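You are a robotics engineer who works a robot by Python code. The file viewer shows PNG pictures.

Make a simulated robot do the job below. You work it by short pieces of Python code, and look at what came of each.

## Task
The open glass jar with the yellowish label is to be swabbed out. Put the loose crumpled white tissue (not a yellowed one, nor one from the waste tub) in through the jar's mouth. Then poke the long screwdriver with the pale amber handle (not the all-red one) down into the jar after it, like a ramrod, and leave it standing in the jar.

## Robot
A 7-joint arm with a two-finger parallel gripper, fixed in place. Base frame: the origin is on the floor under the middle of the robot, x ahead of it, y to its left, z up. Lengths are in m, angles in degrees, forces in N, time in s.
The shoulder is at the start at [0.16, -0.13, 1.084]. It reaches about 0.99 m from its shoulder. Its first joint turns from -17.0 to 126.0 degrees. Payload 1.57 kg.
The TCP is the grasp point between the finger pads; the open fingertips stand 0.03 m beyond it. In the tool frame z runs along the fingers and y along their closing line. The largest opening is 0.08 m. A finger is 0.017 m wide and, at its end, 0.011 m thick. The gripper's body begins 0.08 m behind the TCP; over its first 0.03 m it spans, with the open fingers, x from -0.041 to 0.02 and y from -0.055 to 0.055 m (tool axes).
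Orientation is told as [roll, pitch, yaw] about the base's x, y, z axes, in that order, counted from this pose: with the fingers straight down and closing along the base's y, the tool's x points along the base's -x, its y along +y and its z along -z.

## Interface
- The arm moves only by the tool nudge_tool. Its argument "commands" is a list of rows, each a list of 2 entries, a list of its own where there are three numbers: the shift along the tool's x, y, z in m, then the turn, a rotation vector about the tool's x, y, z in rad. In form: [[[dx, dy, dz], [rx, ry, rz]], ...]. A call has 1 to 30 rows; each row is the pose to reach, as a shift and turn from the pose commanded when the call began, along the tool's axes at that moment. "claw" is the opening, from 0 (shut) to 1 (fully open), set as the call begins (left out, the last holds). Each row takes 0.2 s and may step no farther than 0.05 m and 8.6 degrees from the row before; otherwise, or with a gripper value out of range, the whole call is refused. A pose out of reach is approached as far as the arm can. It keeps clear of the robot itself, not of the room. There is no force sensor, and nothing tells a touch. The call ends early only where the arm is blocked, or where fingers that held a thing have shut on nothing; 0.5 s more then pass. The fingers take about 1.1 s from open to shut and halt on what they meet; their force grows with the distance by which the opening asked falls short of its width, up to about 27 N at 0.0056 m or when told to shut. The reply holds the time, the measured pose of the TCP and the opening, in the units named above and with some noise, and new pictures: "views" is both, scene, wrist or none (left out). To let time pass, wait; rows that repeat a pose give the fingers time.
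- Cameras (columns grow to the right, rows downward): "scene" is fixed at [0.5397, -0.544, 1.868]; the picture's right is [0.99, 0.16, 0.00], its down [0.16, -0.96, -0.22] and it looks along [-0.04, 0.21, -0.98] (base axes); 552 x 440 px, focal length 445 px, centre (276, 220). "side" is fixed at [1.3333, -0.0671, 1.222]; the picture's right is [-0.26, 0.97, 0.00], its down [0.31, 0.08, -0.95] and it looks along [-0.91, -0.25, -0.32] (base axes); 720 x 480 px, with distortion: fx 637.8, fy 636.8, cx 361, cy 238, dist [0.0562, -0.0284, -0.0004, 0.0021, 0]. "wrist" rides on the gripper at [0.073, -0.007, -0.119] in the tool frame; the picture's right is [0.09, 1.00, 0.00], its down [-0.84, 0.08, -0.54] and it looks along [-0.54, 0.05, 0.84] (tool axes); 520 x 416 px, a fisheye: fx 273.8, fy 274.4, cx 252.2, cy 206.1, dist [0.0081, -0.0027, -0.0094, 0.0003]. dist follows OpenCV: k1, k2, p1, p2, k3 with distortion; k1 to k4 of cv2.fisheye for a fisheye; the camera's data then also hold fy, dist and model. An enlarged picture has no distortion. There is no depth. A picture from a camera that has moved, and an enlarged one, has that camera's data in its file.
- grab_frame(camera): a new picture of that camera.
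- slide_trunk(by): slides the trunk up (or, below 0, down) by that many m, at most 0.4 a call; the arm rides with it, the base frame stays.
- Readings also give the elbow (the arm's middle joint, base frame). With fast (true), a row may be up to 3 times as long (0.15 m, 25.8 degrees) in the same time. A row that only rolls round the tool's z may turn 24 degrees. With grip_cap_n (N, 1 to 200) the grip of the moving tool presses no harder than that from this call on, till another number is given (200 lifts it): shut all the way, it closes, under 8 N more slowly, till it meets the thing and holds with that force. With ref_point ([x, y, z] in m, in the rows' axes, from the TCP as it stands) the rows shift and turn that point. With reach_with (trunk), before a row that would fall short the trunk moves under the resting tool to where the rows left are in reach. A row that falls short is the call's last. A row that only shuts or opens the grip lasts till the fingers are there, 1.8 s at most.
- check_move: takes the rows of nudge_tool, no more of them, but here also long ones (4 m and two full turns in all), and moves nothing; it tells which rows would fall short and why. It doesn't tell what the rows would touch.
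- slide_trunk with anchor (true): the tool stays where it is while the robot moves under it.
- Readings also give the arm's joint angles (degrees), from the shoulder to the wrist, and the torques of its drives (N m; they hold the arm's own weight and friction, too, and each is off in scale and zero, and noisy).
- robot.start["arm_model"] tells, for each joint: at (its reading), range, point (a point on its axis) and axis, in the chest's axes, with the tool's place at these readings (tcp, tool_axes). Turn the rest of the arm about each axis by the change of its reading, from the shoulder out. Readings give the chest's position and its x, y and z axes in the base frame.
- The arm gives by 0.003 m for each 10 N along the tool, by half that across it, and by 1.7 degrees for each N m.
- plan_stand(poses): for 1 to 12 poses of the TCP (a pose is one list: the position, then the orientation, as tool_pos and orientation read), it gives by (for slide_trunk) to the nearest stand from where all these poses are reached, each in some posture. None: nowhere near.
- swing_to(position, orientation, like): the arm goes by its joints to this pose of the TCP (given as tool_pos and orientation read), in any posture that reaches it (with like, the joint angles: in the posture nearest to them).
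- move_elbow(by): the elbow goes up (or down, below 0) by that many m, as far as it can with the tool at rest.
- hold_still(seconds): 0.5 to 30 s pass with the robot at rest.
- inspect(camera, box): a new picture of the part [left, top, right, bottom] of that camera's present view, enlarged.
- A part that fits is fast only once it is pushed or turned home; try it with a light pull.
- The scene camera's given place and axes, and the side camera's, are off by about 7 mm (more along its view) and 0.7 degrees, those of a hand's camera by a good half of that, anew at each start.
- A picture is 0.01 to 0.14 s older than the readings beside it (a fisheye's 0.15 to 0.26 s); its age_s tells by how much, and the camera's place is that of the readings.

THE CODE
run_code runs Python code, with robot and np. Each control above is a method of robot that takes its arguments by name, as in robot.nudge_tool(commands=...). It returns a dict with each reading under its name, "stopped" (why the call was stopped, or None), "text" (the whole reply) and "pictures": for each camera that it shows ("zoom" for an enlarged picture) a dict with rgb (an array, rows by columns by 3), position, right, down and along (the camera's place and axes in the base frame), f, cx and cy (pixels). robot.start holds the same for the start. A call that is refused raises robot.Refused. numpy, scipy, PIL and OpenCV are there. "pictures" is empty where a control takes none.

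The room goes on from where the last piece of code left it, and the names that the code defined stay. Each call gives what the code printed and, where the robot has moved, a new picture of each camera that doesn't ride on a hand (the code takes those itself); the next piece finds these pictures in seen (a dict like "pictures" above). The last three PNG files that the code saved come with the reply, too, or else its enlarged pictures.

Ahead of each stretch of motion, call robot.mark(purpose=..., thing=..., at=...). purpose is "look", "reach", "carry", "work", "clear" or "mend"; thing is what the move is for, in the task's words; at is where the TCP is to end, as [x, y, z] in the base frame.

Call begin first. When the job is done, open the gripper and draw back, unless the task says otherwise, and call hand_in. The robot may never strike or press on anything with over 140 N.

Request:
begin()

```text
The code runs in /workdir/runs/start0.
t: 0.0
tool_pos: [0.7097, -0.0352, 1.1513]
orientation: [0.0, 0.0, 0.0]
gripper_width: 0.0801
joint angles: [-11.0, 24.4, -1.7, 81.0, 0.7, 74.5, 9.2]
joint torques: [2.02, -20.02, 0.07, -5.71, -0.29, -0.26, -0.21]
elbow: [0.358, -0.0931, 1.4366]
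trunk travel left (down, up): [-0.659, 0.131]
chest position: [0.1609, 0.0007, 1.0834]
chest axes: [[1.0, 0.0002, -0.0005], [-0.0002, 1.0, -0.0003], [0.0005, 0.0003, 1.0]]
at 0 s; pictures: scene, side
```

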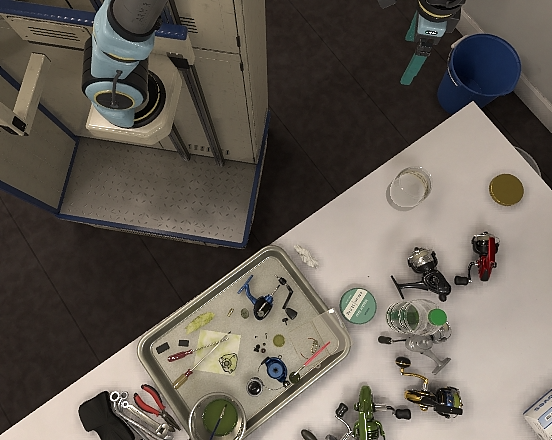

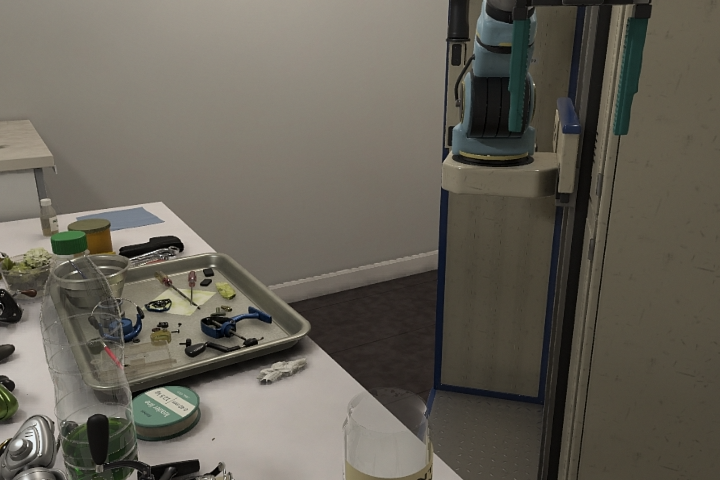

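```python
import json
from PIL import Image
print({k:v for k,v in robot.start.items() if k not in('pictures',)})
for k,p in robot.start['pictures'].items():
    print(k,{a:b for a,b in p.items() if a!='rgb'})
def save(p,name):
    Image.fromarray(np.asarray(p['rgb']).astype(np.uint8)).save(name)
def insp(cam,box,name):
    r=robot.inspect(camera=cam,box=box)
    p=r['pictures']['zoom']; save(p,name)
    print(name,p['rgb'].shape,{a:b for a,b in p.items() if a!='rgb'})
    return p
z1=insp('scene',[140,300,260,400],'z1.png')
z2=insp('scene',[370,150,460,225],'z2.png')
z3=insp('scene',[270,225,350,290],'z3.png')
```

```text
{'stopped': None, 'text': 't: 0.0\ntool_pos: [0.7097, -0.0352, 1.1513]\norientation: [0.0, 0.0, 0.0]\ngripper_width: 0.0801\njoint angles: [-11.0, 24.4, -1.7, 81.0, 0.7, 74.5, 9.2]\njoint torques: [2.02, -20.02, 0.07, -5.71, -0.29, -0.26, -0.21]\nelbow: [0.358, -0.0931, 1.4366]\ntrunk travel left (down, up): [-0.659, 0.131]\nchest position: [0.1609, 0.0007, 1.0834]\nchest axes: [[1.0, 0.0002, -0.0005], [-0.0002, 1.0, -0.0003], [0.0005, 0.0003, 1.0]]', 't': 0.0, 'tool_pos': [0.7097, -0.0352, 1.1513], 'orientation': [0.0, 0.0, 0.0], 'gripper_width': 0.0801, 'joint angles': [-11.0, 24.4, -1.7, 81.0, 0.7, 74.5, 9.2], 'joint torques': [2.02, -20.02, 0.07, -5.71, -0.29, -0.26, -0.21], 'elbow': [0.358, -0.0931, 1.4366], 'trunk travel left (down, up)': [-0.659, 0.131], 'chest position': [0.1609, 0.0007, 1.0834], 'chest axes': [[1.0, 0.0002, -0.0005], [-0.0002, 1.0, -0.0003], [0.0005, 0.0003, 1.0]], 'arm_model': {'at': [-10.95, 24.42, -1.7, 81.05, 0.71, 74.54, 9.23], 'range': [[-15.0, 124.0], [-18.0, 155.0], [-147.0, 147.0], [2.0, 147.0], [-164.0, 164.0], [-115.0, 115.0], [-172.0, 172.0]], 'point': [[-0.0005, -0.1303, -0.0996], [-0.0006, -0.1303, 0.0004], [0.0484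, -0.1208, 0.1105], [0.1978, -0.0931, 0.3512], [0.3167, -0.0733, 0.3584], [0.5479, -0.0358, 0.2938], [0.5479, -0.0358, 0.2238]], 'axis': [[0.0005, 0.0003, -1.0], [-0.19, 0.9818, 0.0002], [0.4054, 0.0783, 0.9108], [-0.1635, 0.9865, -0.012], [0.9515, 0.1545, -0.2659], [-0.1602, 0.9871, 0.0], [0.0006, 0.0001, -1.0]], 'slides': [False, False, False, False, False, False, False], 'tcp': [0.548, -0.0358, 0.0688], 'tool_axes': [[-1.0, 0.0001, -0.0006], [0.0001, 1.0, 0.0001], [0.0006, 0.0001, -1.0]]}}
scene {'position': array([ 0.5397, -0.544 ,  1.868 ]), 'right': array([0.9867, 0.1625, 0.    ]), 'down': array([ 0.1586, -0.963 , -0.2179]), 'along': array([-0.0354,  0.215 , -0.976 ]), 'f': 445.0, 'cx': 276.0, 'cy': 220.0, 'age_s': 0.022}
wrist {'position': array([ 0.6366, -0.0419,  1.2692]), 'right': array([-9.330e-02,  9.956e-01, -4.000e-04]), 'down': array([0.8366, 0.0786, 0.542 ]), 'along': array([ 0.5397,  0.0502, -0.8404]), 'f': 273.8, 'cx': 252.2, 'cy': 206.1, 'fy': 274.4, 'dist': array([ 0.0081, -0.0027, -0.0094,  0.0003]), 'model': 'fisheye', 'age_s': 0.184}
side {'position': array([ 1.3333, -0.0671,  1.222 ]), 'right': array([-0.2603,  0.9655,  0.    ]), 'down': array([ 0.3099,  0.0836, -0.9471]), 'along': array([-0.9144, -0.2466, -0.321 ]), 'f': 637.8, 'cx': 361.0, 'cy': 238.0, 'fy': 636.8, 'dist': array([ 0.0562, -0.0284, -0.0004,  0.0021,  0.    ]), 'model': 'radial', 'age_s': 0.018}
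z1.png (440, 552, 3) {'position': array([ 0.5397, -0.544 ,  1.868 ]), 'right': array([0.9867, 0.1625, 0.    ]), 'down': array([ 0.1586, -0.963 , -0.2179]), 'along': array([-0.0354,  0.215 , -0.976 ]), 'f': 1958.0, 'cx': 610.4, 'cy': -352.0, 'age_s': 0.022}
z2.png (440, 552, 3) {'position': array([ 0.5397, -0.544 ,  1.868 ]), 'right': array([0.9867, 0.1625, 0.    ]), 'down': array([ 0.1586, -0.963 , -0.2179]), 'along': array([-0.0354,  0.215 , -0.976 ]), 'f': 2610.7, 'cx': -539.5, 'cy': 410.7, 'age_s': 0.022}
z3.png (440, 552, 3) {'position': array([ 0.5397, -0.544 ,  1.868 ]), 'right': array([0.9867, 0.1625, 0.    ]), 'down': array([ 0.1586, -0.963 , -0.2179]), 'along': array([-0.0354,  0.215 , -0.976 ]), 'f': 3012.3, 'cx': 45.8, 'cy': -33.8, 'age_s': 0.022}
at 0 s; pictures: z1.png, z2.png, z3.png
```

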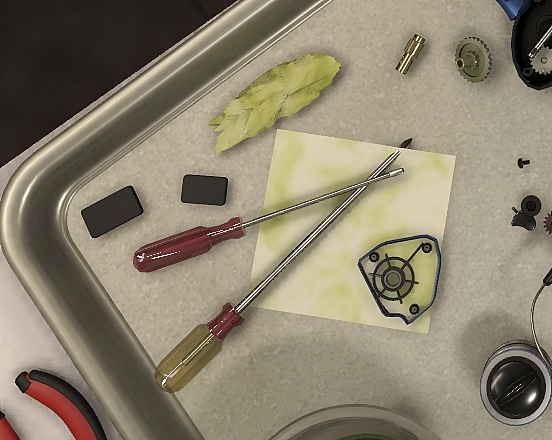

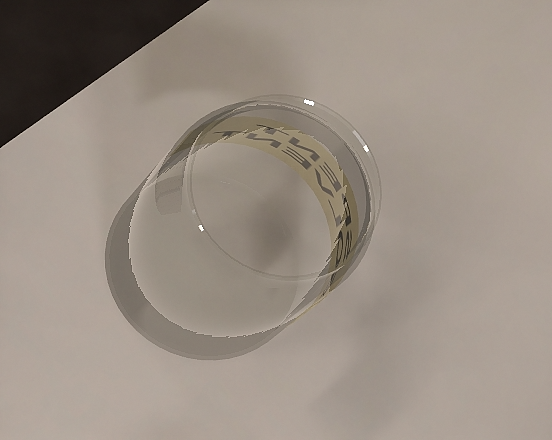

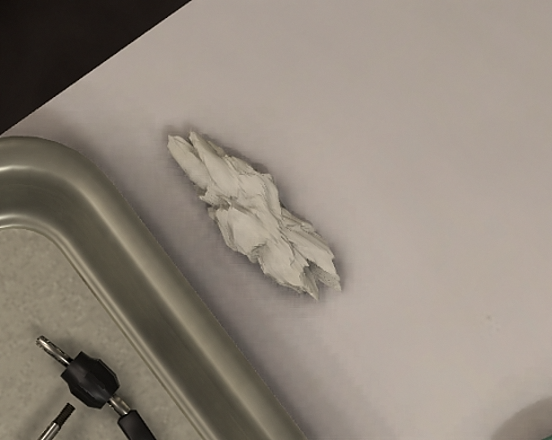

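```python
s1=insp('side',[130,250,250,330],'s1.png')
s2=insp('side',[310,370,475,480],'s2.png')
s3=insp('side',[225,330,345,410],'s3.png')
```

```text
s1.png (482, 720, 3) {'position': array([ 1.3333, -0.0671,  1.222 ]), 'right': array([-0.2603,  0.9655,  0.    ]), 'down': array([ 0.3099,  0.0836, -0.9471]), 'along': array([-0.9144, -0.2466, -0.321 ]), 'f': 3844.3, 'cx': 1386.8, 'cy': -72.3, 'age_s': 0.018}
s2.png (482, 720, 3) {'position': array([ 1.3333, -0.0671,  1.222 ]), 'right': array([-0.2603,  0.9655,  0.    ]), 'down': array([ 0.3099,  0.0836, -0.9471]), 'along': array([-0.9144, -0.2466, -0.321 ]), 'f': 2794.5, 'cx': 223.1, 'cy': -574.6, 'age_s': 0.018}
s3.png (482, 720, 3) {'position': array([ 1.3333, -0.0671,  1.222 ]), 'right': array([-0.2603,  0.9655,  0.    ]), 'down': array([ 0.3099,  0.0836, -0.9471]), 'along': array([-0.9144, -0.2466, -0.321 ]), 'f': 3834.9, 'cx': 816.2, 'cy': -551.3, 'age_s': 0.018}
at 0 s; pictures: s1.png, s2.png, s3.png
```

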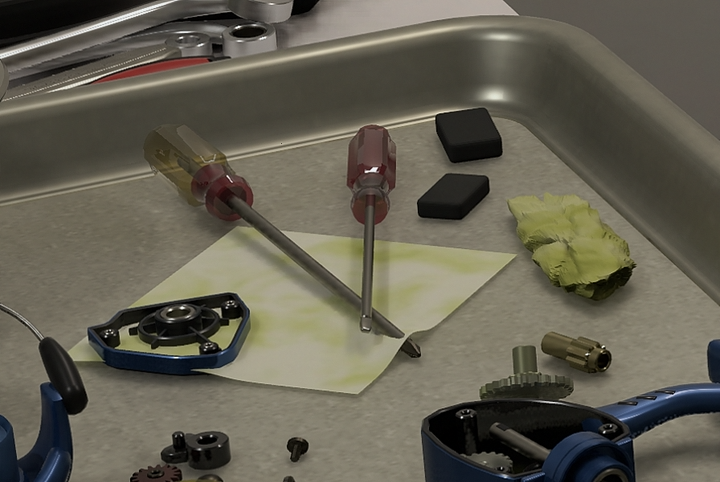

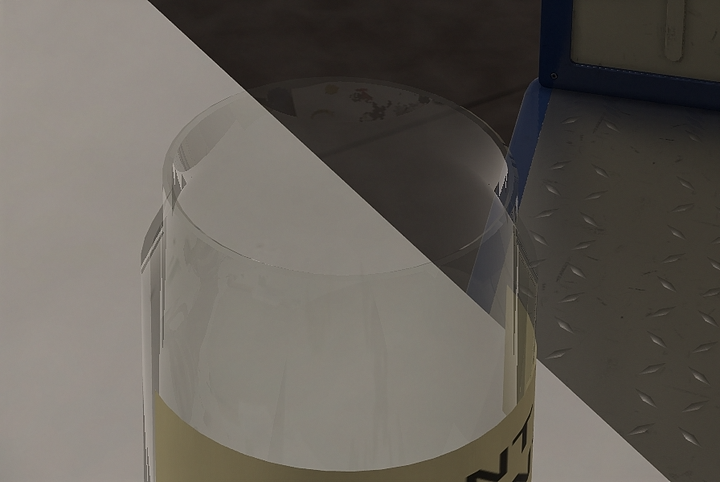

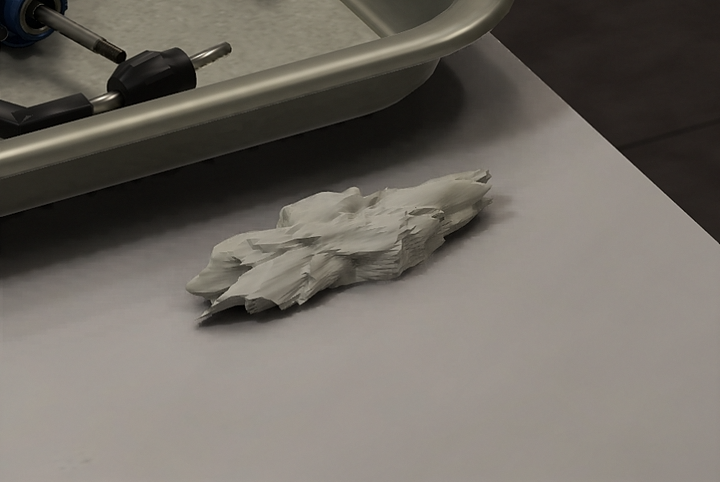

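```python
w=robot.grab_frame(camera='wrist')['pictures']['wrist']; save(w,'w0.png')
a=insp('scene',[100,200,400,440],'a.png')
b=insp('side',[0,190,390,450],'b.png')
```

```text
a.png (440, 552, 3) {'position': array([ 0.5397, -0.544 ,  1.868 ]), 'right': array([0.9867, 0.1625, 0.    ]), 'down': array([ 0.1586, -0.963 , -0.2179]), 'along': array([-0.0354,  0.215 , -0.976 ]), 'f': 815.8, 'cx': 323.7, 'cy': 36.7, 'age_s': 0.022}
b.png (482, 720, 3) {'position': array([ 1.3333, -0.0671,  1.222 ]), 'right': array([-0.2603,  0.9655,  0.    ]), 'down': array([ 0.3099,  0.0836, -0.9471]), 'along': array([-0.9144, -0.2466, -0.321 ]), 'f': 1186.7, 'cx': 664.9, 'cy': 89.3, 'age_s': 0.018}
at 0 s; pictures: w0.png, a.png, b.png
```

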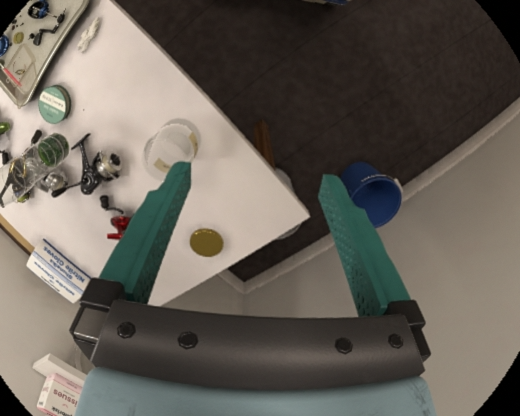

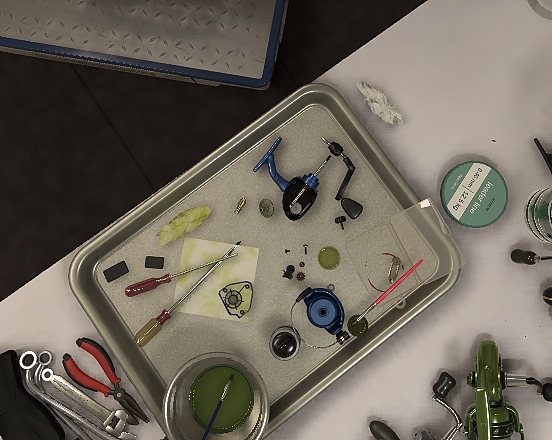

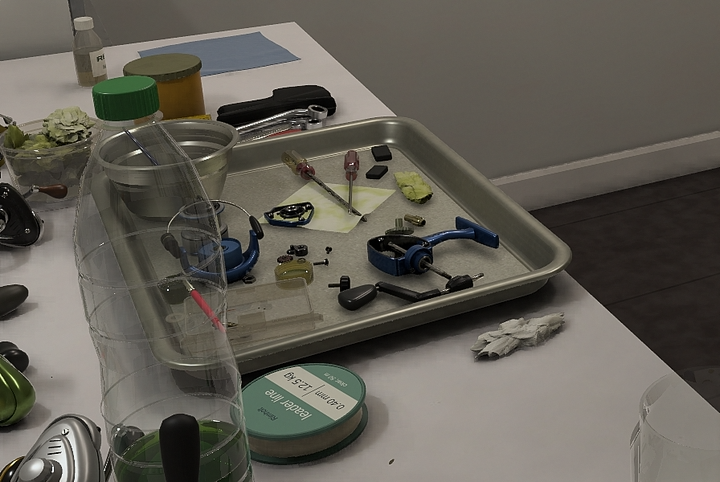

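```python
import cv2
from scipy.spatial.transform import Rotation as Ro, Slerp
def ray(p,uv):
    u,v=uv
    fy=p.get('fy',p['f'])
    if p.get('model')=='fisheye':
        K=np.array([[p['f'],0,p['cx']],[0,fy,p['cy']],[0,0,1.]])
        x,y=cv2.fisheye.undistortPoints(np.array([[[u,v]]],float),K,np.array(p['dist'],float))[0,0]
    elif p.get('model')=='radial':
        K=np.array([[p['f'],0,p['cx']],[0,fy,p['cy']],[0,0,1.]])
        x,y=cv2.undistortPoints(np.array([[[u,v]]],float),K,np.array(p['dist'],float))[0,0]
    else:
        x=(u-p['cx'])/p['f']; y=(v-p['cy'])/fy
    d=p['right']*x+p['down']*y+p['along']
    return np.array(p['position'],float),d/np.linalg.norm(d)
def proj(p,X):
    X=np.atleast_2d(X)-p['position']
    c=np.stack([X@p['right'],X@p['down'],X@p['along']],1)
    fy=p.get('fy',p['f'])
    K=np.array([[p['f'],0,p['cx']],[0,fy,p['cy']],[0,0,1.]])
    if p.get('model')=='fisheye':
        return cv2.fisheye.projectPoints(c[None],np.zeros(3),np.zeros(3),K,np.array(p['dist'],float))[0].reshape(-1,2)
    D=np.array(p['dist'],float) if p.get('model')=='radial' else np.zeros(5)
    return cv2.projectPoints(c,np.zeros(3),np.zeros(3),K,D)[0].reshape(-1,2)
def tri(*obs):
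    A=np.zeros((3,3));B=np.zeros(3);rs=[]
    for p,uv in obs:
        o,d=ray(p,uv);M=np.eye(3)-np.outer(d,d);A+=M;B+=M@o;rs.append((o,M))
    X=np.linalg.solve(A,B)
    return X,[round(float(np.linalg.norm(M@(X-o))),4) for o,M in rs]
def onz(p,uv,z):
    o,d=ray(p,uv);return o+d*(z-o[2])/d[2]
np.set_printoptions(precision=4,suppress=True,linewidth=160)
print('amber tip',tri((z1,(411,139)),(s1,(420,356))))
print('amber neck',tri((z1,(237,309)),(s1,(231,201))))
print('amber butt',tri((z1,(163,385)),(s1,(162,143))))
print('red tip',tri((z1,(403,171)),(s1,(366,330))))
print('red neck',tri((z1,(243,225)),(s1,(371,202))))
print('red butt',tri((z1,(135,262)),(s1,(372,137))))
print('paper TL',tri((z1,(277,129)),(s1,(517,254))))
print('paper TR',tri((z1,(456,156)),(s1,(359,394))))
print('paper BR',tri((z1,(428,333)),(s1,(62,362))))
print('gear',tri((z1,(473,61)),(s1,(524,349))))
print('tissue A',tri((z3,(172,135)),(s3,(488,173))))
print('tissue B',tri((z3,(340,291)),(s3,(198,322))))
print('tissue C',tri((z3,(317,298)),(s3,(187,288))))
print('handle pin',tri((z3,(40,340)),(s3,(229,47))))
print('jar mouth',tri((z2,(283,188)),(s2,(339,176))))
sc=robot.start['pictures']['scene'];sd=robot.start['pictures']['side']
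print('table corner',tri((sc,(473,101)),(w,(310,215))))
print('lid',tri((sc,(506,189)),(w,(206,242))))
print('tissue',tri((sc,(306,256)),(w,(89,35)),(sd,(282,370))))
print('speck',tri((z3,(488,318)),(b,(391,461))))
```

```text
amber tip (array([ 0.437 , -0.5926,  0.7533]), [0.0024, 0.0024])
amber neck (array([ 0.3621, -0.6961,  0.7596]), [0.0037, 0.0037])
amber butt (array([ 0.3312, -0.7397,  0.7623]), [0.0032, 0.0032])
red tip (array([ 0.4363, -0.6097,  0.759 ]), [0.0023, 0.0023])
red neck (array([ 0.3563, -0.652 ,  0.7617]), [0.0028, 0.0028])
red butt (array([ 0.3024, -0.6812,  0.7594]), [0.0034, 0.0034])
paper TL (array([ 0.363 , -0.5998,  0.7531]), [0.0028, 0.0028])
paper TR (array([ 0.4631, -0.5975,  0.7528]), [0.0024, 0.0024])
paper BR (array([ 0.4647, -0.6912,  0.7518]), [0.0022, 0.0022])
gear (array([ 0.4644, -0.5451,  0.7735]), [0.0018, 0.0018])
tissue A (array([ 0.5571, -0.357 ,  0.7573]), [0.0018, 0.0018])
tissue B (array([ 0.6276, -0.403 ,  0.7501]), [0.0012, 0.0012])
tissue C (array([ 0.6197, -0.4081,  0.7538]), [0.002, 0.002])
handle pin (array([ 0.521 , -0.4404,  0.7617]), [0.0015, 0.0015])
jar mouth (array([ 0.8137, -0.1803,  0.8671]), [0.0005, 0.0005])
table corner (array([0.9812, 0.1247, 0.7462]), [0.0034, 0.0034])
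lid (array([ 1.0805, -0.1171,  0.7535]), [0.0033, 0.0033])
tissue (array([ 0.5944, -0.3771,  0.7507]), [0.0053, 0.0089, 0.0067])
speck (array([ 0.6979, -0.4156,  0.7133]), [0.0203, 0.0203])
at 0 s; pictures: none, as the robot has not moved
```

```python
f1=insp('scene',[380,10,470,90],'f1.png')
f2=insp('side',[490,50,660,160],'f2.png')
f3=insp('wrist',[120,100,230,190],'f3.png')
T=np.array(robot.start['tool_pos'])
for s in(-1,1):
    for dx in(-.0085,.0085):
        for dy in (.04,.051):
            X=T+[dx,s*dy,-.03]
            print(s,dx,dy,proj(f1,X),proj(f2,X),proj(f3,X),proj(w,X))
```

```text
f1.png (440, 552, 3) {'position': array([ 0.5397, -0.544 ,  1.868 ]), 'right': array([0.9867, 0.1625, 0.    ]), 'down': array([ 0.1586, -0.963 , -0.2179]), 'along': array([-0.0354,  0.215 , -0.976 ]), 'f': 2447.5, 'cx': -543.5, 'cy': 1155.0, 'age_s': 0.022}
f2.png (482, 720, 3) {'position': array([ 1.3333, -0.0671,  1.222 ]), 'right': array([-0.2603,  0.9655,  0.    ]), 'down': array([ 0.3099,  0.0836, -0.9471]), 'along': array([-0.9144, -0.2466, -0.321 ]), 'f': 2752.7, 'cx': -552.0, 'cy': 810.2, 'age_s': 0.018}
f3.png (520, 520, 3) {'position': array([ 0.6366, -0.0419,  1.2692]), 'right': array([-0.0933,  0.9956, -0.0004]), 'down': array([0.8366, 0.0786, 0.542 ]), 'along': array([ 0.5397,  0.0502, -0.8404]), 'f': 1099.3, 'cx': 608.9, 'cy': 536.0, 'age_s': 0.184}
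-1 -0.0085 0.04 [[156.217  373.2817]] [[152.523  355.2847]] [[335.8238 335.4249]] [[186.1784 157.5007]]
-1 -0.0085 0.051 [[152.9058 402.5914]] [[101.8811 353.1753]] [[258.1495 328.6629]] [[168.4591 156.4903]]
-1 0.0085 0.04 [[206.5967 380.7259]] [[150.4631 367.7359]] [[340.3949 440.2756]] [[186.7321 182.709 ]]
-1 0.0085 0.051 [[203.4282 410.0786]] [[ 98.5174 365.5154]] [[267.0261 434.2355]] [[169.8002 181.5186]]
1 -0.0085 0.04 [[179.7379 165.0788]] [[534.7751 371.2073]] [[884.7492 383.2126]] [[319.1494 168.9368]]
1 -0.0085 0.051 [[182.897 137.115]] [[589.3343 373.4799]] [[958.0988 389.5982]] [[336.0312 170.8767]]
1 0.0085 0.04 [[229.1034 172.2217]] [[542.9422 384.5131]] [[859.7052 483.0273]] [[313.5963 193.104 ]]
1 0.0085 0.051 [[232.1262 144.2179]] [[599.0166 386.9101]] [[929.2053 488.7489]] [[329.8337 194.6224]]
at 0 s; pictures: f1.png, f2.png, f3.png
```

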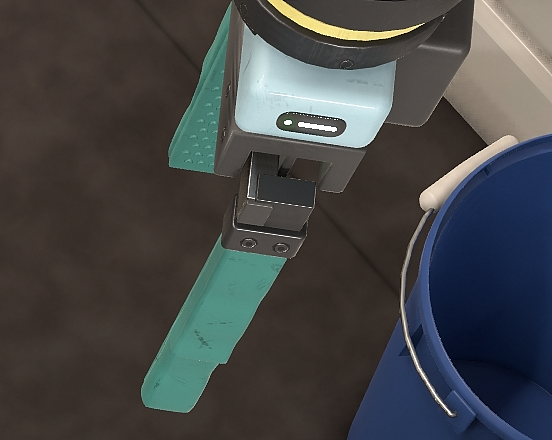

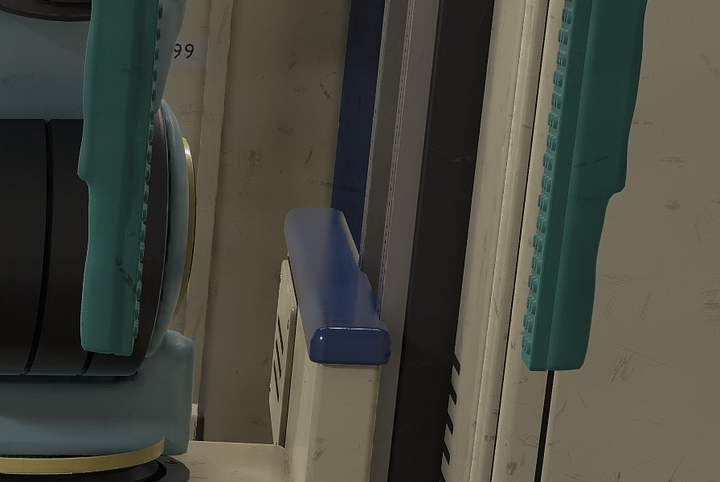

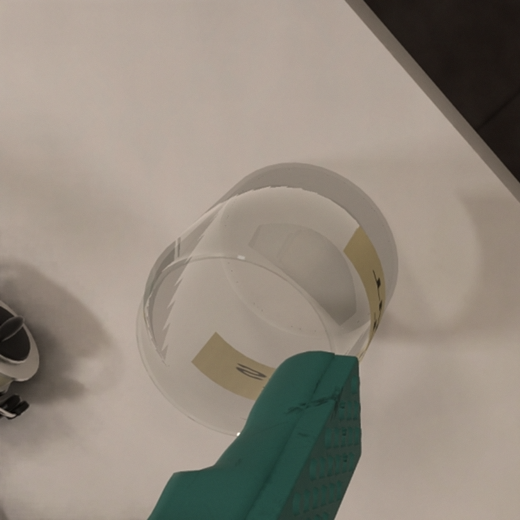

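```python
g1=insp('wrist',[20,0,130,88],'g1.png')
g2=insp('wrist',[280,150,380,230],'g2.png')
g3=insp('scene',[440,85,552,215],'g3.png')
```

```text
g1.png (520, 520, 3) {'position': array([ 0.6366, -0.0419,  1.2692]), 'right': array([-0.0933,  0.9956, -0.0004]), 'down': array([0.8366, 0.0786, 0.542 ]), 'along': array([ 0.5397,  0.0502, -0.8404]), 'f': 315.1, 'cx': 675.6, 'cy': 675.6, 'age_s': 0.184}
g2.png (520, 520, 3) {'position': array([ 0.6366, -0.0419,  1.2692]), 'right': array([-0.0933,  0.9956, -0.0004]), 'down': array([0.8366, 0.0786, 0.542 ]), 'along': array([ 0.5397,  0.0502, -0.8404]), 'f': 1271.5, 'cx': -129.9, 'cy': 342.4, 'age_s': 0.184}
g3.png (440, 552, 3) {'position': array([ 0.5397, -0.544 ,  1.868 ]), 'right': array([0.9867, 0.1625, 0.    ]), 'down': array([ 0.1586, -0.963 , -0.2179]), 'along': array([-0.0354,  0.215 , -0.976 ]), 'f': 1506.2, 'cx': -382.2, 'cy': 456.9, 'age_s': 0.022}
at 0 s; pictures: g1.png, g2.png, g3.png
```

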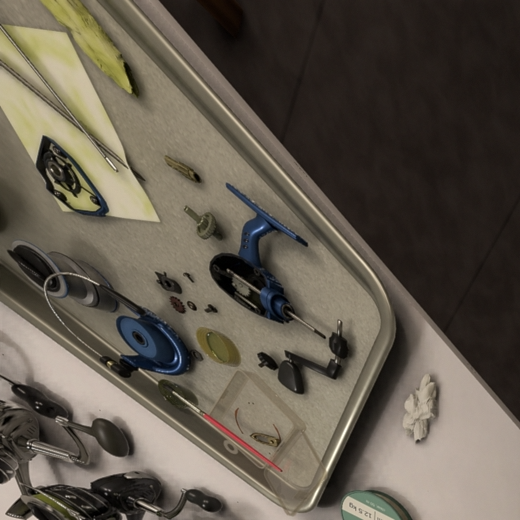

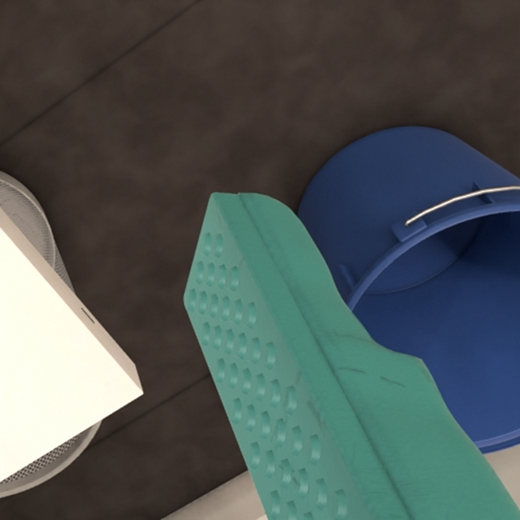

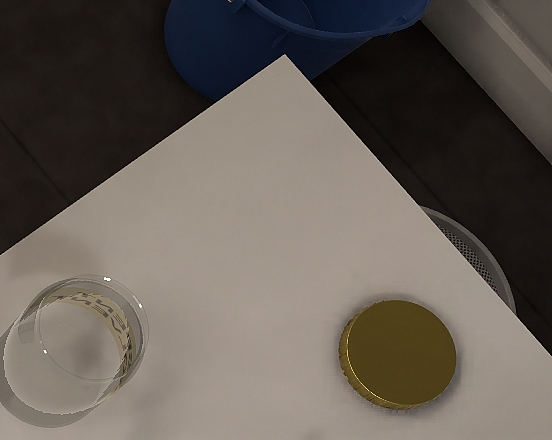

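```python
from scipy.optimize import least_squares
for p in (z1,z2,z3,a,f1,g3,sc): p['cam']='scene'
for p in (s1,s2,s3,b,f2,sd): p['cam']='side'
for p in (w,f3,g1,g2): p['cam']='wrist'
CI={'scene':0,'side':1,'wrist':2}
def corr(p,x=None):
    x=XC if x is None else x
    e=x[6*CI[p['cam']]:6*CI[p['cam']]+6]
    M=np.stack([p['right'],p['down'],p['along']],1)
    U,_,Vt=np.linalg.svd(M);M=U@Vt
    M2=M@Ro.from_rotvec(e[3:]).as_matrix()
    q=dict(p);q['position']=p['position']+M@e[:3];q['right'],q['down'],q['along']=M2.T
    return q
PT={
'atip':[(z1,(411,139)),(s1,(420,356)),(g1,(144,181))],
'aneck':[(z1,(237,309)),(s1,(231,201))],
'rtip':[(z1,(403,171)),(s1,(366,330)),(g1,(116,171))],
'rneck':[(z1,(243,225)),(s1,(371,202))],
'pTL':[(z1,(277,129)),(s1,(517,254)),(g1,(67,33))],
'pTR':[(z1,(456,156)),(s1,(359,394)),(g1,(160,222))],
'pBR':[(z1,(428,333)),(s1,(62,362))],
'gear':[(z1,(473,61)),(s1,(524,349)),(g1,(187,208))],
'tB':[(z3,(340,291)),(s3,(198,322))],
'pin':[(z3,(40,340)),(s3,(229,47)),(g1,(339,321))],
'corner':[(g3,(285,54)),(g2,(142,393))],
'pink':[(a,(423,260)),(b,(223,328)),(g1,(282,471))],
}
KN=[(f1,(143,403),T+[-.0085,-.051,-.03]),(f1,(191,412),T+[.0085,-.051,-.03]),(f1,(169,166),T+[-.0085,.04,-.03]),
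(f2,(81,350),T+[.0085,-.051,-.03]),(f2,(133,355),T+[.0085,-.04,-.03]),(f2,(530,370),T+[.0085,.04,-.03]),(f2,(585,370),T+[.0085,.051,-.03]),
(f3,(359,357),T+[-.0085,-.04,-.03]),(f3,(361,455),T+[.0085,-.04,-.03]),(g2,(212,193),T+[-.0085,.04,-.03]),(g2,(184,300),T+[.0085,.04,-.03])]
def BA():
    global XC,PX
    names=list(PT)
    X0=np.concatenate([np.zeros(18)]+[tri(*PT[n])[0] for n in names])
    def res(x):
        r=[]
        for i,s in enumerate((1,1,.6)):
            r+=list(x[6*i:6*i+3]/(np.array([.005,.005,.008])*s))+list(x[6*i+3:6*i+6]/(np.radians(.5)*s))
        def e(p,uv,X,sg):
            o,d=ray(corr(p,x),uv);v=X-o
            return list((v-d*(v@d))/sg)
        for j,n in enumerate(names):
            for p,uv in PT[n]: r+=e(p,uv,x[18+3*j:21+3*j],.0008)
        for p,uv,X in KN: r+=e(p,uv,X,.0008)
        return np.array(r)
    s=least_squares(res,X0,loss='soft_l1',x_scale=.01)
    XC=s.x[:18];PX={n:s.x[18+3*j:21+3*j] for j,n in enumerate(names)}
    for i in range(3):print(XC[6*i:6*i+3],np.degrees(XC[6*i+3:6*i+6]))
    for n in names:print(n,tric(*PT[n]))
    print('cost',s.cost,[np.round(proj(corr(p),X)[0]-uv,1).tolist() for p,uv,X in KN])
def tric(*obs): return tri(*[(corr(p),uv) for p,uv in obs])
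BA()
print('amber butt',tric((z1,(163,385)),(s1,(162,143))))
print('red butt',tric((z1,(135,262)),(s1,(372,137))))
print('tissue A',tric((z3,(172,135)),(s3,(488,173))))
print('tissue C',tric((z3,(317,298)),(s3,(187,288))))
print('jar mouth',tric((z2,(283,188)),(s2,(339,174)),(f3,(238,347))))
```

```text
[0.004  0.0012 0.0065] [ 0.2027  0.1171 -0.1196]
[0.0016 0.0022 0.0025] [-0.0543  0.2191  0.0315]
[-0.0014 -0.0029 -0.0012] [-0.1042 -0.5798 -0.0957]
atip (array([ 0.443 , -0.5853,  0.7539]), [0.0005, 0.0005, 0.0008])
aneck (array([ 0.368 , -0.6878,  0.7595]), [0.0008, 0.0008])
rtip (array([ 0.4418, -0.6022,  0.7592]), [0.0001, 0.0003, 0.0002])
rneck (array([ 0.3622, -0.6441,  0.7615]), [0.0, 0.0])
pTL (array([ 0.3687, -0.5921,  0.7524]), [0.0001, 0.0006, 0.0005])
pTR (array([ 0.4685, -0.5901,  0.7533]), [0.0001, 0.0004, 0.0004])
pBR (array([ 0.47  , -0.6829,  0.7521]), [0.0005, 0.0005])
gear (array([ 0.4668, -0.5382,  0.7723]), [0.003, 0.0007, 0.0035])
tB (array([ 0.6321, -0.397 ,  0.7508]), [0.0004, 0.0004])
pin (array([ 0.5266, -0.4343,  0.7624]), [0.0005, 0.0008, 0.0008])
corner (array([0.9747, 0.1137, 0.7661]), [0.0001, 0.0001])
pink (array([ 0.68 , -0.569,  0.777]), [0.0001, 0.0016, 0.0015])
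cost 18.516594165660774 [[-1.2, 1.2], [1.6, -0.1], [0.1, -0.1], [1.8, 0.6], [1.9, -2.2], [-2.0, -0.8], [-0.8, 1.6], [0.3, -1.8], [2.0, 2.9], [-0.5, -5.3], [-2.1, 1.4]]
amber butt (array([ 0.3373, -0.731 ,  0.7621]), [0.0002, 0.0002])
red butt (array([ 0.3086, -0.673 ,  0.7591]), [0.0005, 0.0005])
tissue A (array([ 0.562 , -0.3514,  0.7575]), [0.0002, 0.0002])
tissue C (array([ 0.6242, -0.4022,  0.7543]), [0.0004, 0.0004])
jar mouth (array([ 0.8176, -0.1765,  0.8683]), [0.0005, 0.0005, 0.0006])
at 0 s; pictures: none, as the robot has not moved
```

```python
def overlay(p,pts_list,name=None,c=True):
    im=np.ascontiguousarray(p['rgb']).astype(np.uint8).copy()
    q=corr(p) if c else p
    for pts in pts_list:
        for u,v in proj(q,np.array(pts)):
            if abs(u)<5000 and abs(v)<5000: cv2.circle(im,(int(round(u)),int(round(v))),1,(255,0,0),-1)
    if name: Image.fromarray(im).save(name)
    return im
def circ(c,r,n=40):
    t=np.linspace(0,2*np.pi,n,endpoint=False);return np.array(c)+r*np.stack([np.cos(t),np.sin(t),0*t],1)
J=np.array([.8176,-.1765,.8683])
L=[circ(J,.039),circ([J[0],J[1],.75],.045)]
overlay(z2,L,'o1.png');overlay(s2,L,'o2.png');overlay(f3,L,'o3.png')
for nm,p,uv in[('tA',z3,(168,136)),('tA2',z3,(192,132)),('tB',z3,(340,291)),('tC',z3,(317,298)),('wL',z3,(225,245)),('wR',z3,(272,177)),('wL2',z3,(262,272)),('wR2',z3,(310,226))]:
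    print(nm,onz(corr(p),uv,.757))
for uv in[(100,175),(165,260),(230,345),(300,435)]:
    print('rim',onz(corr(z3),uv,.775))
```

```text
tA [ 0.5606 -0.3517  0.757 ]
tA2 [ 0.5691 -0.3488  0.757 ]
tB [ 0.6318 -0.3982  0.757 ]
tC [ 0.6238 -0.4022  0.757 ]
wL [ 0.5876 -0.3884  0.757 ]
wR [ 0.6009 -0.3606  0.757 ]
wL2 [ 0.6025 -0.396   0.757 ]
wR2 [ 0.6174 -0.3763  0.757 ]
rim [ 0.5381 -0.3731  0.775 ]
rim [ 0.5663 -0.3999  0.775 ]
rim [ 0.5941 -0.4263  0.775 ]
rim [ 0.6236 -0.4539  0.775 ]
at 0 s; pictures: o1.png, o2.png, o3.png
```

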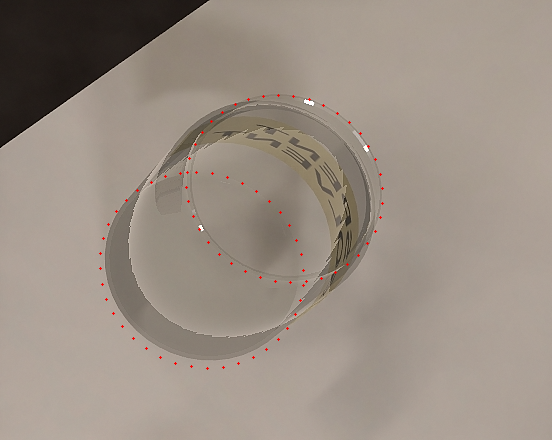

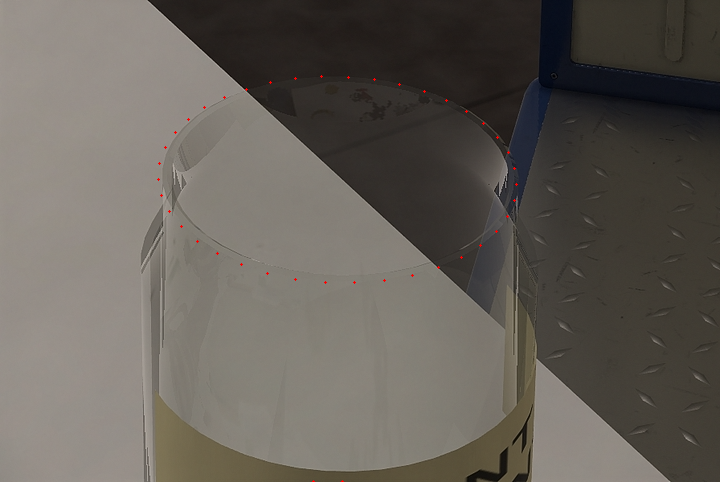

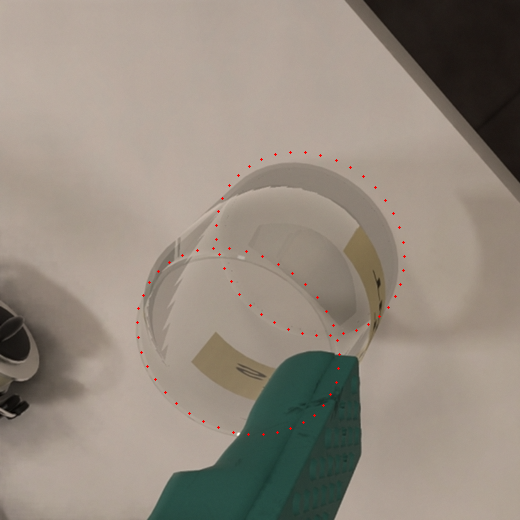

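```python
R0=np.diag([-1.,1,-1])
Z=np.array([0,0,1.])
def Rof(o): return Ro.from_euler('xyz',o,degrees=True).as_matrix()@R0
def oof(R): return Ro.from_matrix(R@R0.T).as_euler('xyz',degrees=True)
def Rt(az,beta):
    # tool x towards azimuth az; fingers lean by beta towards that azimuth
    d=np.array([np.cos(np.radians(az)),np.sin(np.radians(az)),0]);bb=np.radians(beta)
    z=-Z*np.cos(bb)+d*np.sin(bb);x=d*np.cos(bb)+Z*np.sin(bb)
    return np.stack([x,np.cross(z,x),z],1)
CP=np.array(robot.start['tool_pos']);CR=Rof(robot.start['orientation'])
from scipy.ndimage import gaussian_filter1d
def path(wps,step=.04,ang=7.,smooth=.6,ramp=2.,start=None):
    # wps: (pos,R[,step]) ; returns poses, one per row, corners rounded, eased ends
    P0,Rs=start if start else (CP,CR)
    Ps=[P0]+[np.array(q[0],float) for q in wps];RR=[Rs]+[q[1] for q in wps]
    ts=[0]
    for i,q in enumerate(wps):
        st=q[2] if len(q)>2 else step
        an=np.degrees(Ro.from_matrix(RR[i].T@RR[i+1]).magnitude())
        ts.append(ts[-1]+max(np.linalg.norm(Ps[i+1]-Ps[i])/st,an/ang,1e-3))
    ts=np.array(ts);pad=3*smooth;n=int(np.ceil(ts[-1]+2*pad*.6))
    off=(n-ts[-1])/2
    g=np.arange(-100,n*20+101)/20.-off;gc=np.clip(g,0,ts[-1])
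    P=np.stack([np.interp(gc,ts,np.array(Ps)[:,k]) for k in range(3)],1)
    Q=Slerp(ts,Ro.from_matrix(np.array(RR)))(gc).as_quat()
    for i in range(1,len(Q)):
        if Q[i]@Q[i-1]<0:Q[i]*=-1
    P=gaussian_filter1d(P,smooth*20,axis=0,mode='nearest');Q=gaussian_filter1d(Q,smooth*20,axis=0,mode='nearest')
    out=[(P[100+20*k],Ro.from_quat(Q[100+20*k]).as_matrix()) for k in range(1,n+1)]
    out[-1]=(Ps[-1],RR[-1])
    return out
def rows(poses):
    return [[(CR.T@(p-CP)).tolist(),Ro.from_matrix(CR.T@R).as_rotvec().tolist()] for p,R in poses]
def go(poses,**kw):
    global CP,CR,last
    last=robot.nudge_tool(commands=rows(poses),**kw)
    print(len(poses),'rows;',last['text'])
    if last['stopped']:
        print('STOPPED',last['stopped']);CP=np.array(last['tool_pos']);CR=Rof(last['orientation'])
    else:
        CP,CR=np.array(poses[-1][0]),poses[-1][1]
        print('err',np.array(last['tool_pos'])-CP,np.degrees(Ro.from_matrix(Rof(last['orientation'])@CR.T).as_rotvec()))
    return last
print('bottle cap',tric((sc,(437,317)),(sd,(69,236))))
print('bowl',tric((a,(215,407)),(b,(167,143))))
RG=Rt(140,30)
tipG=np.array([.598,-.377,.7565])
PG=tipG-.03*RG[:,2]
PRE=PG-.05*RG[:,2]+[0,0,.01]
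pp=path([(PRE-.06*RG[:,2]*.5+[0,0,.04],RG),(PRE,RG,.025)])
print(len(pp),PRE,oof(RG))
print(robot.check_move(commands=rows(pp))['text'])
RJ=Rt(165,-40);RS=Rt(54,30);RI=Rt(130,-60)
print(robot.check_move(commands=rows([(PRE,RG),(PG,RG),(PG+[0,0,.1],RG),(J+[0,0,.09],RJ),(J,RJ),(J+[0,0,.09],RJ),([.35,-.71,.9],RS),([.34,-.725,.78],RS),([.35,-.71,.95],RS),(J+[0,0,.2],RI),(J+[0,0,.05],RI)]))['text'])
```

```text
bottle cap (array([ 0.8376, -0.4871,  1.0219]), [0.0002, 0.0002])
bowl (array([ 0.4544, -0.777 ,  0.8158]), [0.0011, 0.0011])
17 [ 0.6286 -0.4027  0.8358] [ -0.  30. -40.]
every row is in reach
every row is in reach
at 0 s; pictures: scene, side
```

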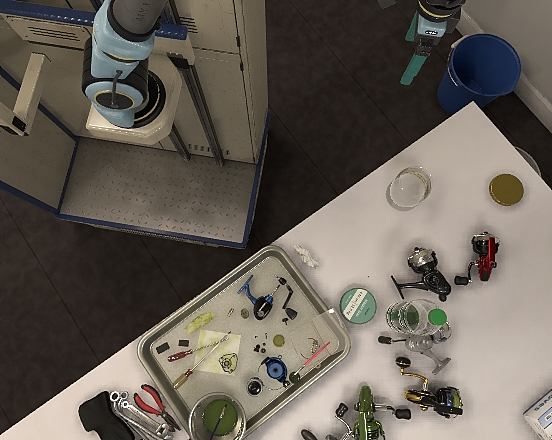

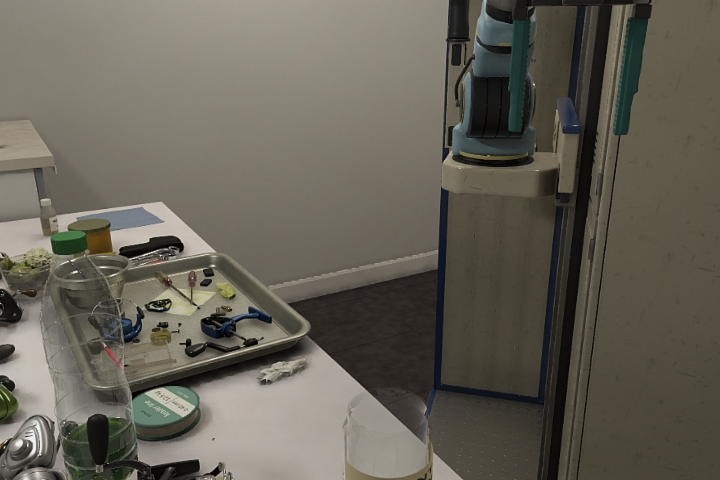

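```python
RG=Rt(140,20)
tipG=np.array([.598,-.376,.7555])
PG=tipG-.03*RG[:,2]
PRE=PG+[0,0,.055]
pp=path([(PRE+[0,.01,.06],RG),(PRE,RG,.025)])
print(robot.check_move(commands=rows(pp))['text'])
robot.mark(purpose='reach',thing='the loose crumpled white tissue',at=PG.tolist())
r=go(pp,claw=.58,views='wrist')
w1=r['pictures']['wrist'];w1['cam']='wrist';save(w1,'w1.png')
_insp=insp
def insp(cam,box,name):
    p=robot.inspect(camera=cam,box=[int(x) for x in box])['pictures']['zoom'];p['cam']=cam;save(p,name);return p
s4=insp('side',[200,280,380,400],'s4.png')
w2=insp('wrist',[170,70,340,210],'w2.png')
```

```text
every row is in reach
16 rows; t: 4.2
tool_pos: [0.6053, -0.3846, 0.8378]
orientation: [0.2, 20.1, -40.0]
gripper_width: 0.046
joint angles: [27.6, 51.0, -5.2, 90.9, 8.2, 58.3, 2.9]
joint torques: [2.24, -25.35, -0.33, -3.18, -0.31, 0.23, -0.23]
elbow: [0.4548, -0.288, 1.3065]
joints allow a turn about the tool's z of: [210.0, -230.0]
trunk travel left (down, up): [-0.659, 0.131]
chest position: [0.1609, 0.0002, 1.0835]
chest axes: [[1.0, 0.0, -0.0006], [0.0, 1.0, 0.0002], [0.0006, -0.0002, 1.0]]
err [-0.0006 -0.002  -0.0009] [ 0.2082 -0.0442 -0.0686]
at 4 s; pictures: scene, side, w1.png, s4.png, w2.png
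```

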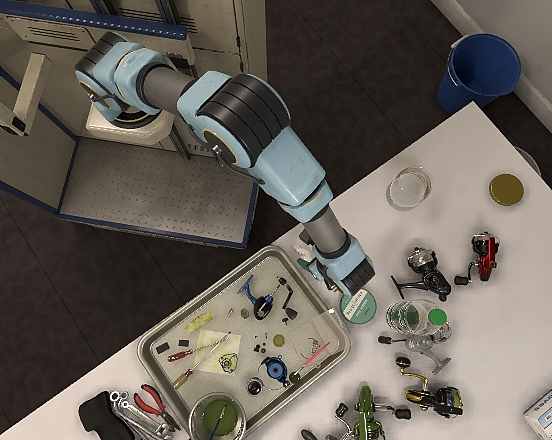

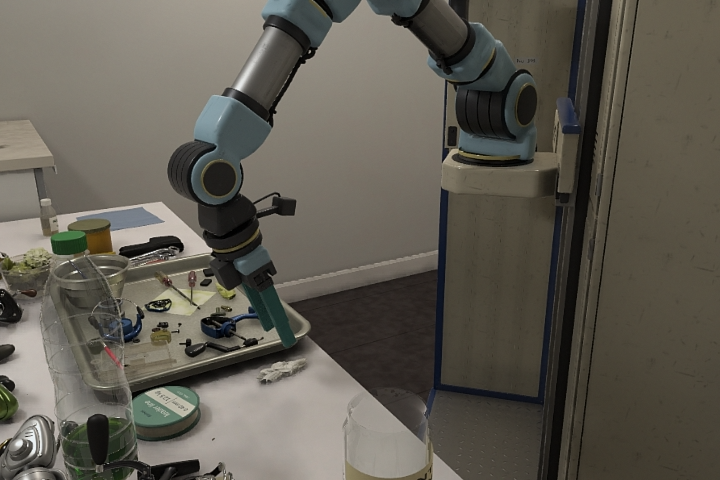

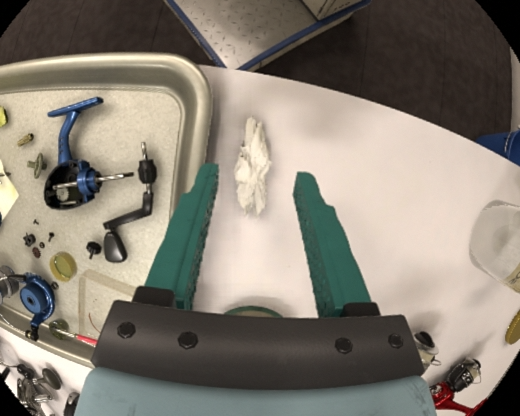

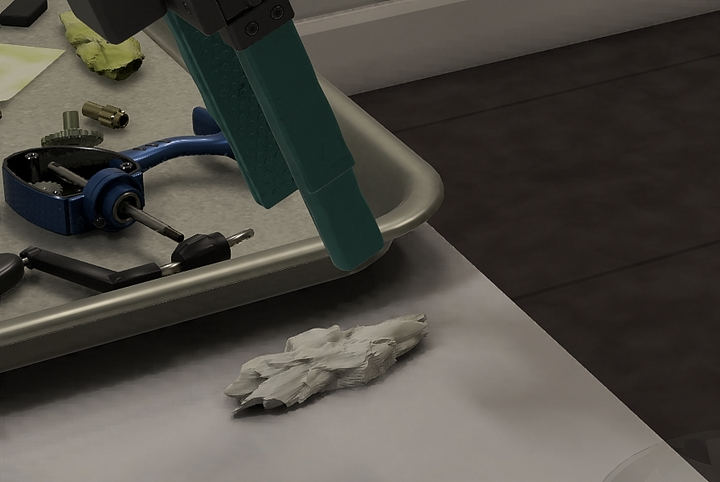

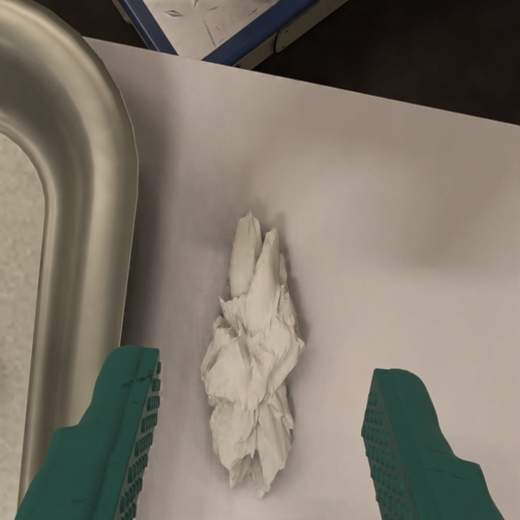

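```python
def meas(r=None):
    r=r or last;return np.array(r['tool_pos']),Rof(r['orientation'])
def tips(P,R,wd):
    return np.array([P+R@[dx,s*(wd/2+dy),.03] for s in(-1,1) for dx in(-.0085,.0085) for dy in(0,.011)])
Pm,Rm=meas()
w3=insp('wrist',[0,100,170,240],'w3.png')
print(tric((w2,(250,212)),(z3,(168,136))),tric((w2,(262,498)),(z3,(340,291)),(s3,(198,322))),tric((w2,(232,488)),(z3,(317,298)),(s3,(187,288))))
overlay(s4,[tips(Pm,Rm,.046),tips(PG,RG,.046)],'o1.png');overlay(w2,[tips(Pm,Rm,.046),tips(PG,RG,.046),tips(PG+[0,0,.02],RG,.046)],'o2.png')
for uv in [(137,200),(128,280),(121,340)]:
    print(RG.T@(onz(corr(w2),uv,.775)-PG))
for uv in [(201,372),(305,345)]:
    print(RG.T@(onz(corr(w2),uv,.757)-PG))
```

```text
(array([ 0.5608, -0.3525,  0.7601]), [0.0003, 0.0003]) (array([ 0.6322, -0.3974,  0.751 ]), [0.0007, 0.0001, 0.0008]) (array([ 0.6239, -0.4026,  0.7542]), [0.0008, 0.0008, 0.0002])
[ 0.0463 -0.0351  0.0261]
[ 0.0275 -0.0364  0.0193]
[ 0.0128 -0.0375  0.0139]
[-0.0015 -0.0164  0.0279]
[0.0083 0.0133 0.0314]
at 4 s; pictures: w3.png, o1.png, o2.png
```

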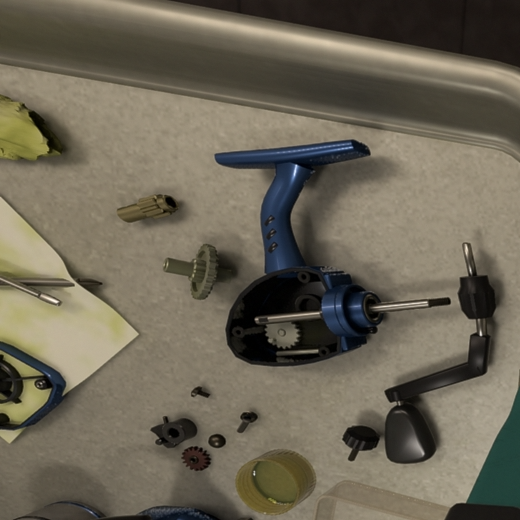

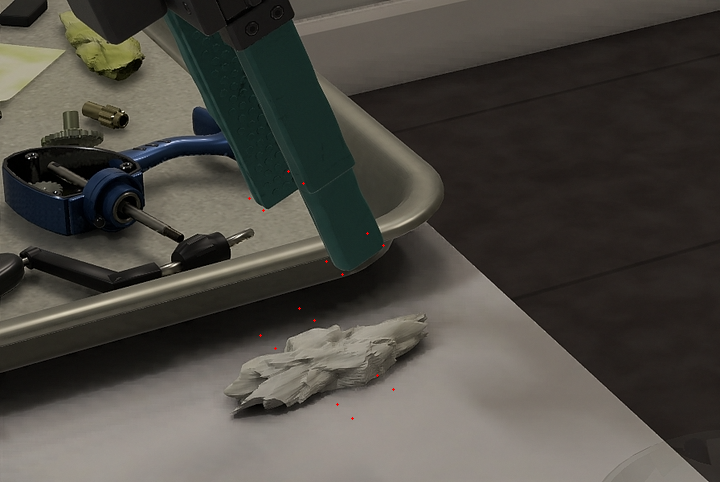

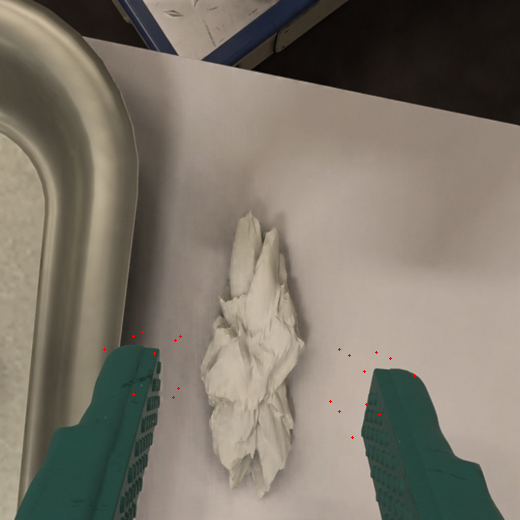

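```python
robot.mark(purpose='reach',thing='the loose crumpled white tissue',at=PG.tolist())
r=go(path([(PG,RG,.018)]))
r=go([(PG,RG)],claw=0,grip_cap_n=8,views='wrist')
save(r['pictures']['wrist'],'w1.png')
s4=insp('side',[200,280,380,400],'s4.png')
w4=insp('wrist',[160,80,360,240],'w2.png')
```

```text
6 rows; t: 5.8
tool_pos: [0.6021, -0.3824, 0.7838]
orientation: [0.2, 20.1, -40.0]
gripper_width: 0.046
joint angles: [27.9, 56.4, -4.6, 90.4, 8.6, 53.4, 2.5]
joint torques: [2.57, -25.42, -0.02, -2.54, -0.23, 0.13, -0.18]
elbow: [0.4735, -0.2992, 1.2721]
joints allow a turn about the tool's z of: [210.0, -220.0]
trunk travel left (down, up): [-0.659, 0.131]
chest position: [0.1609, 0.0002, 1.0835]
chest axes: [[1.0, 0.0, -0.0006], [0.0, 1.0, 0.0002], [0.0006, -0.0002, 1.0]]
err [-0.0038  0.0002  0.0001] [ 0.2082 -0.0442 -0.0686]
1 rows; t: 9.0
tool_pos: [0.6045, -0.3836, 0.786]
orientation: [0.0, 20.4, -40.0]
gripper_width: 0.0055
joint angles: [27.9, 56.6, -4.6, 90.0, 8.5, 54.0, 2.6]
joint torques: [2.6, -25.29, -1.03, -3.39, -0.29, 0.14, -0.26]
elbow: [0.4718, -0.3014, 1.2758]
joints allow a turn about the tool's z of: [210.0, -220.0]
trunk travel left (down, up): [-0.659, 0.131]
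chest position: [0.1609, 0.0002, 1.0835]
chest axes: [[1.0, 0.0, -0.0006], [0.0, 1.0, 0.0002], [0.0006, -0.0002, 1.0]]
err [-0.0014 -0.001   0.0023] [0.2571 0.3064 0.    ]
at 9 s; pictures: scene, side, w1.png, s4.png, w2.png
```

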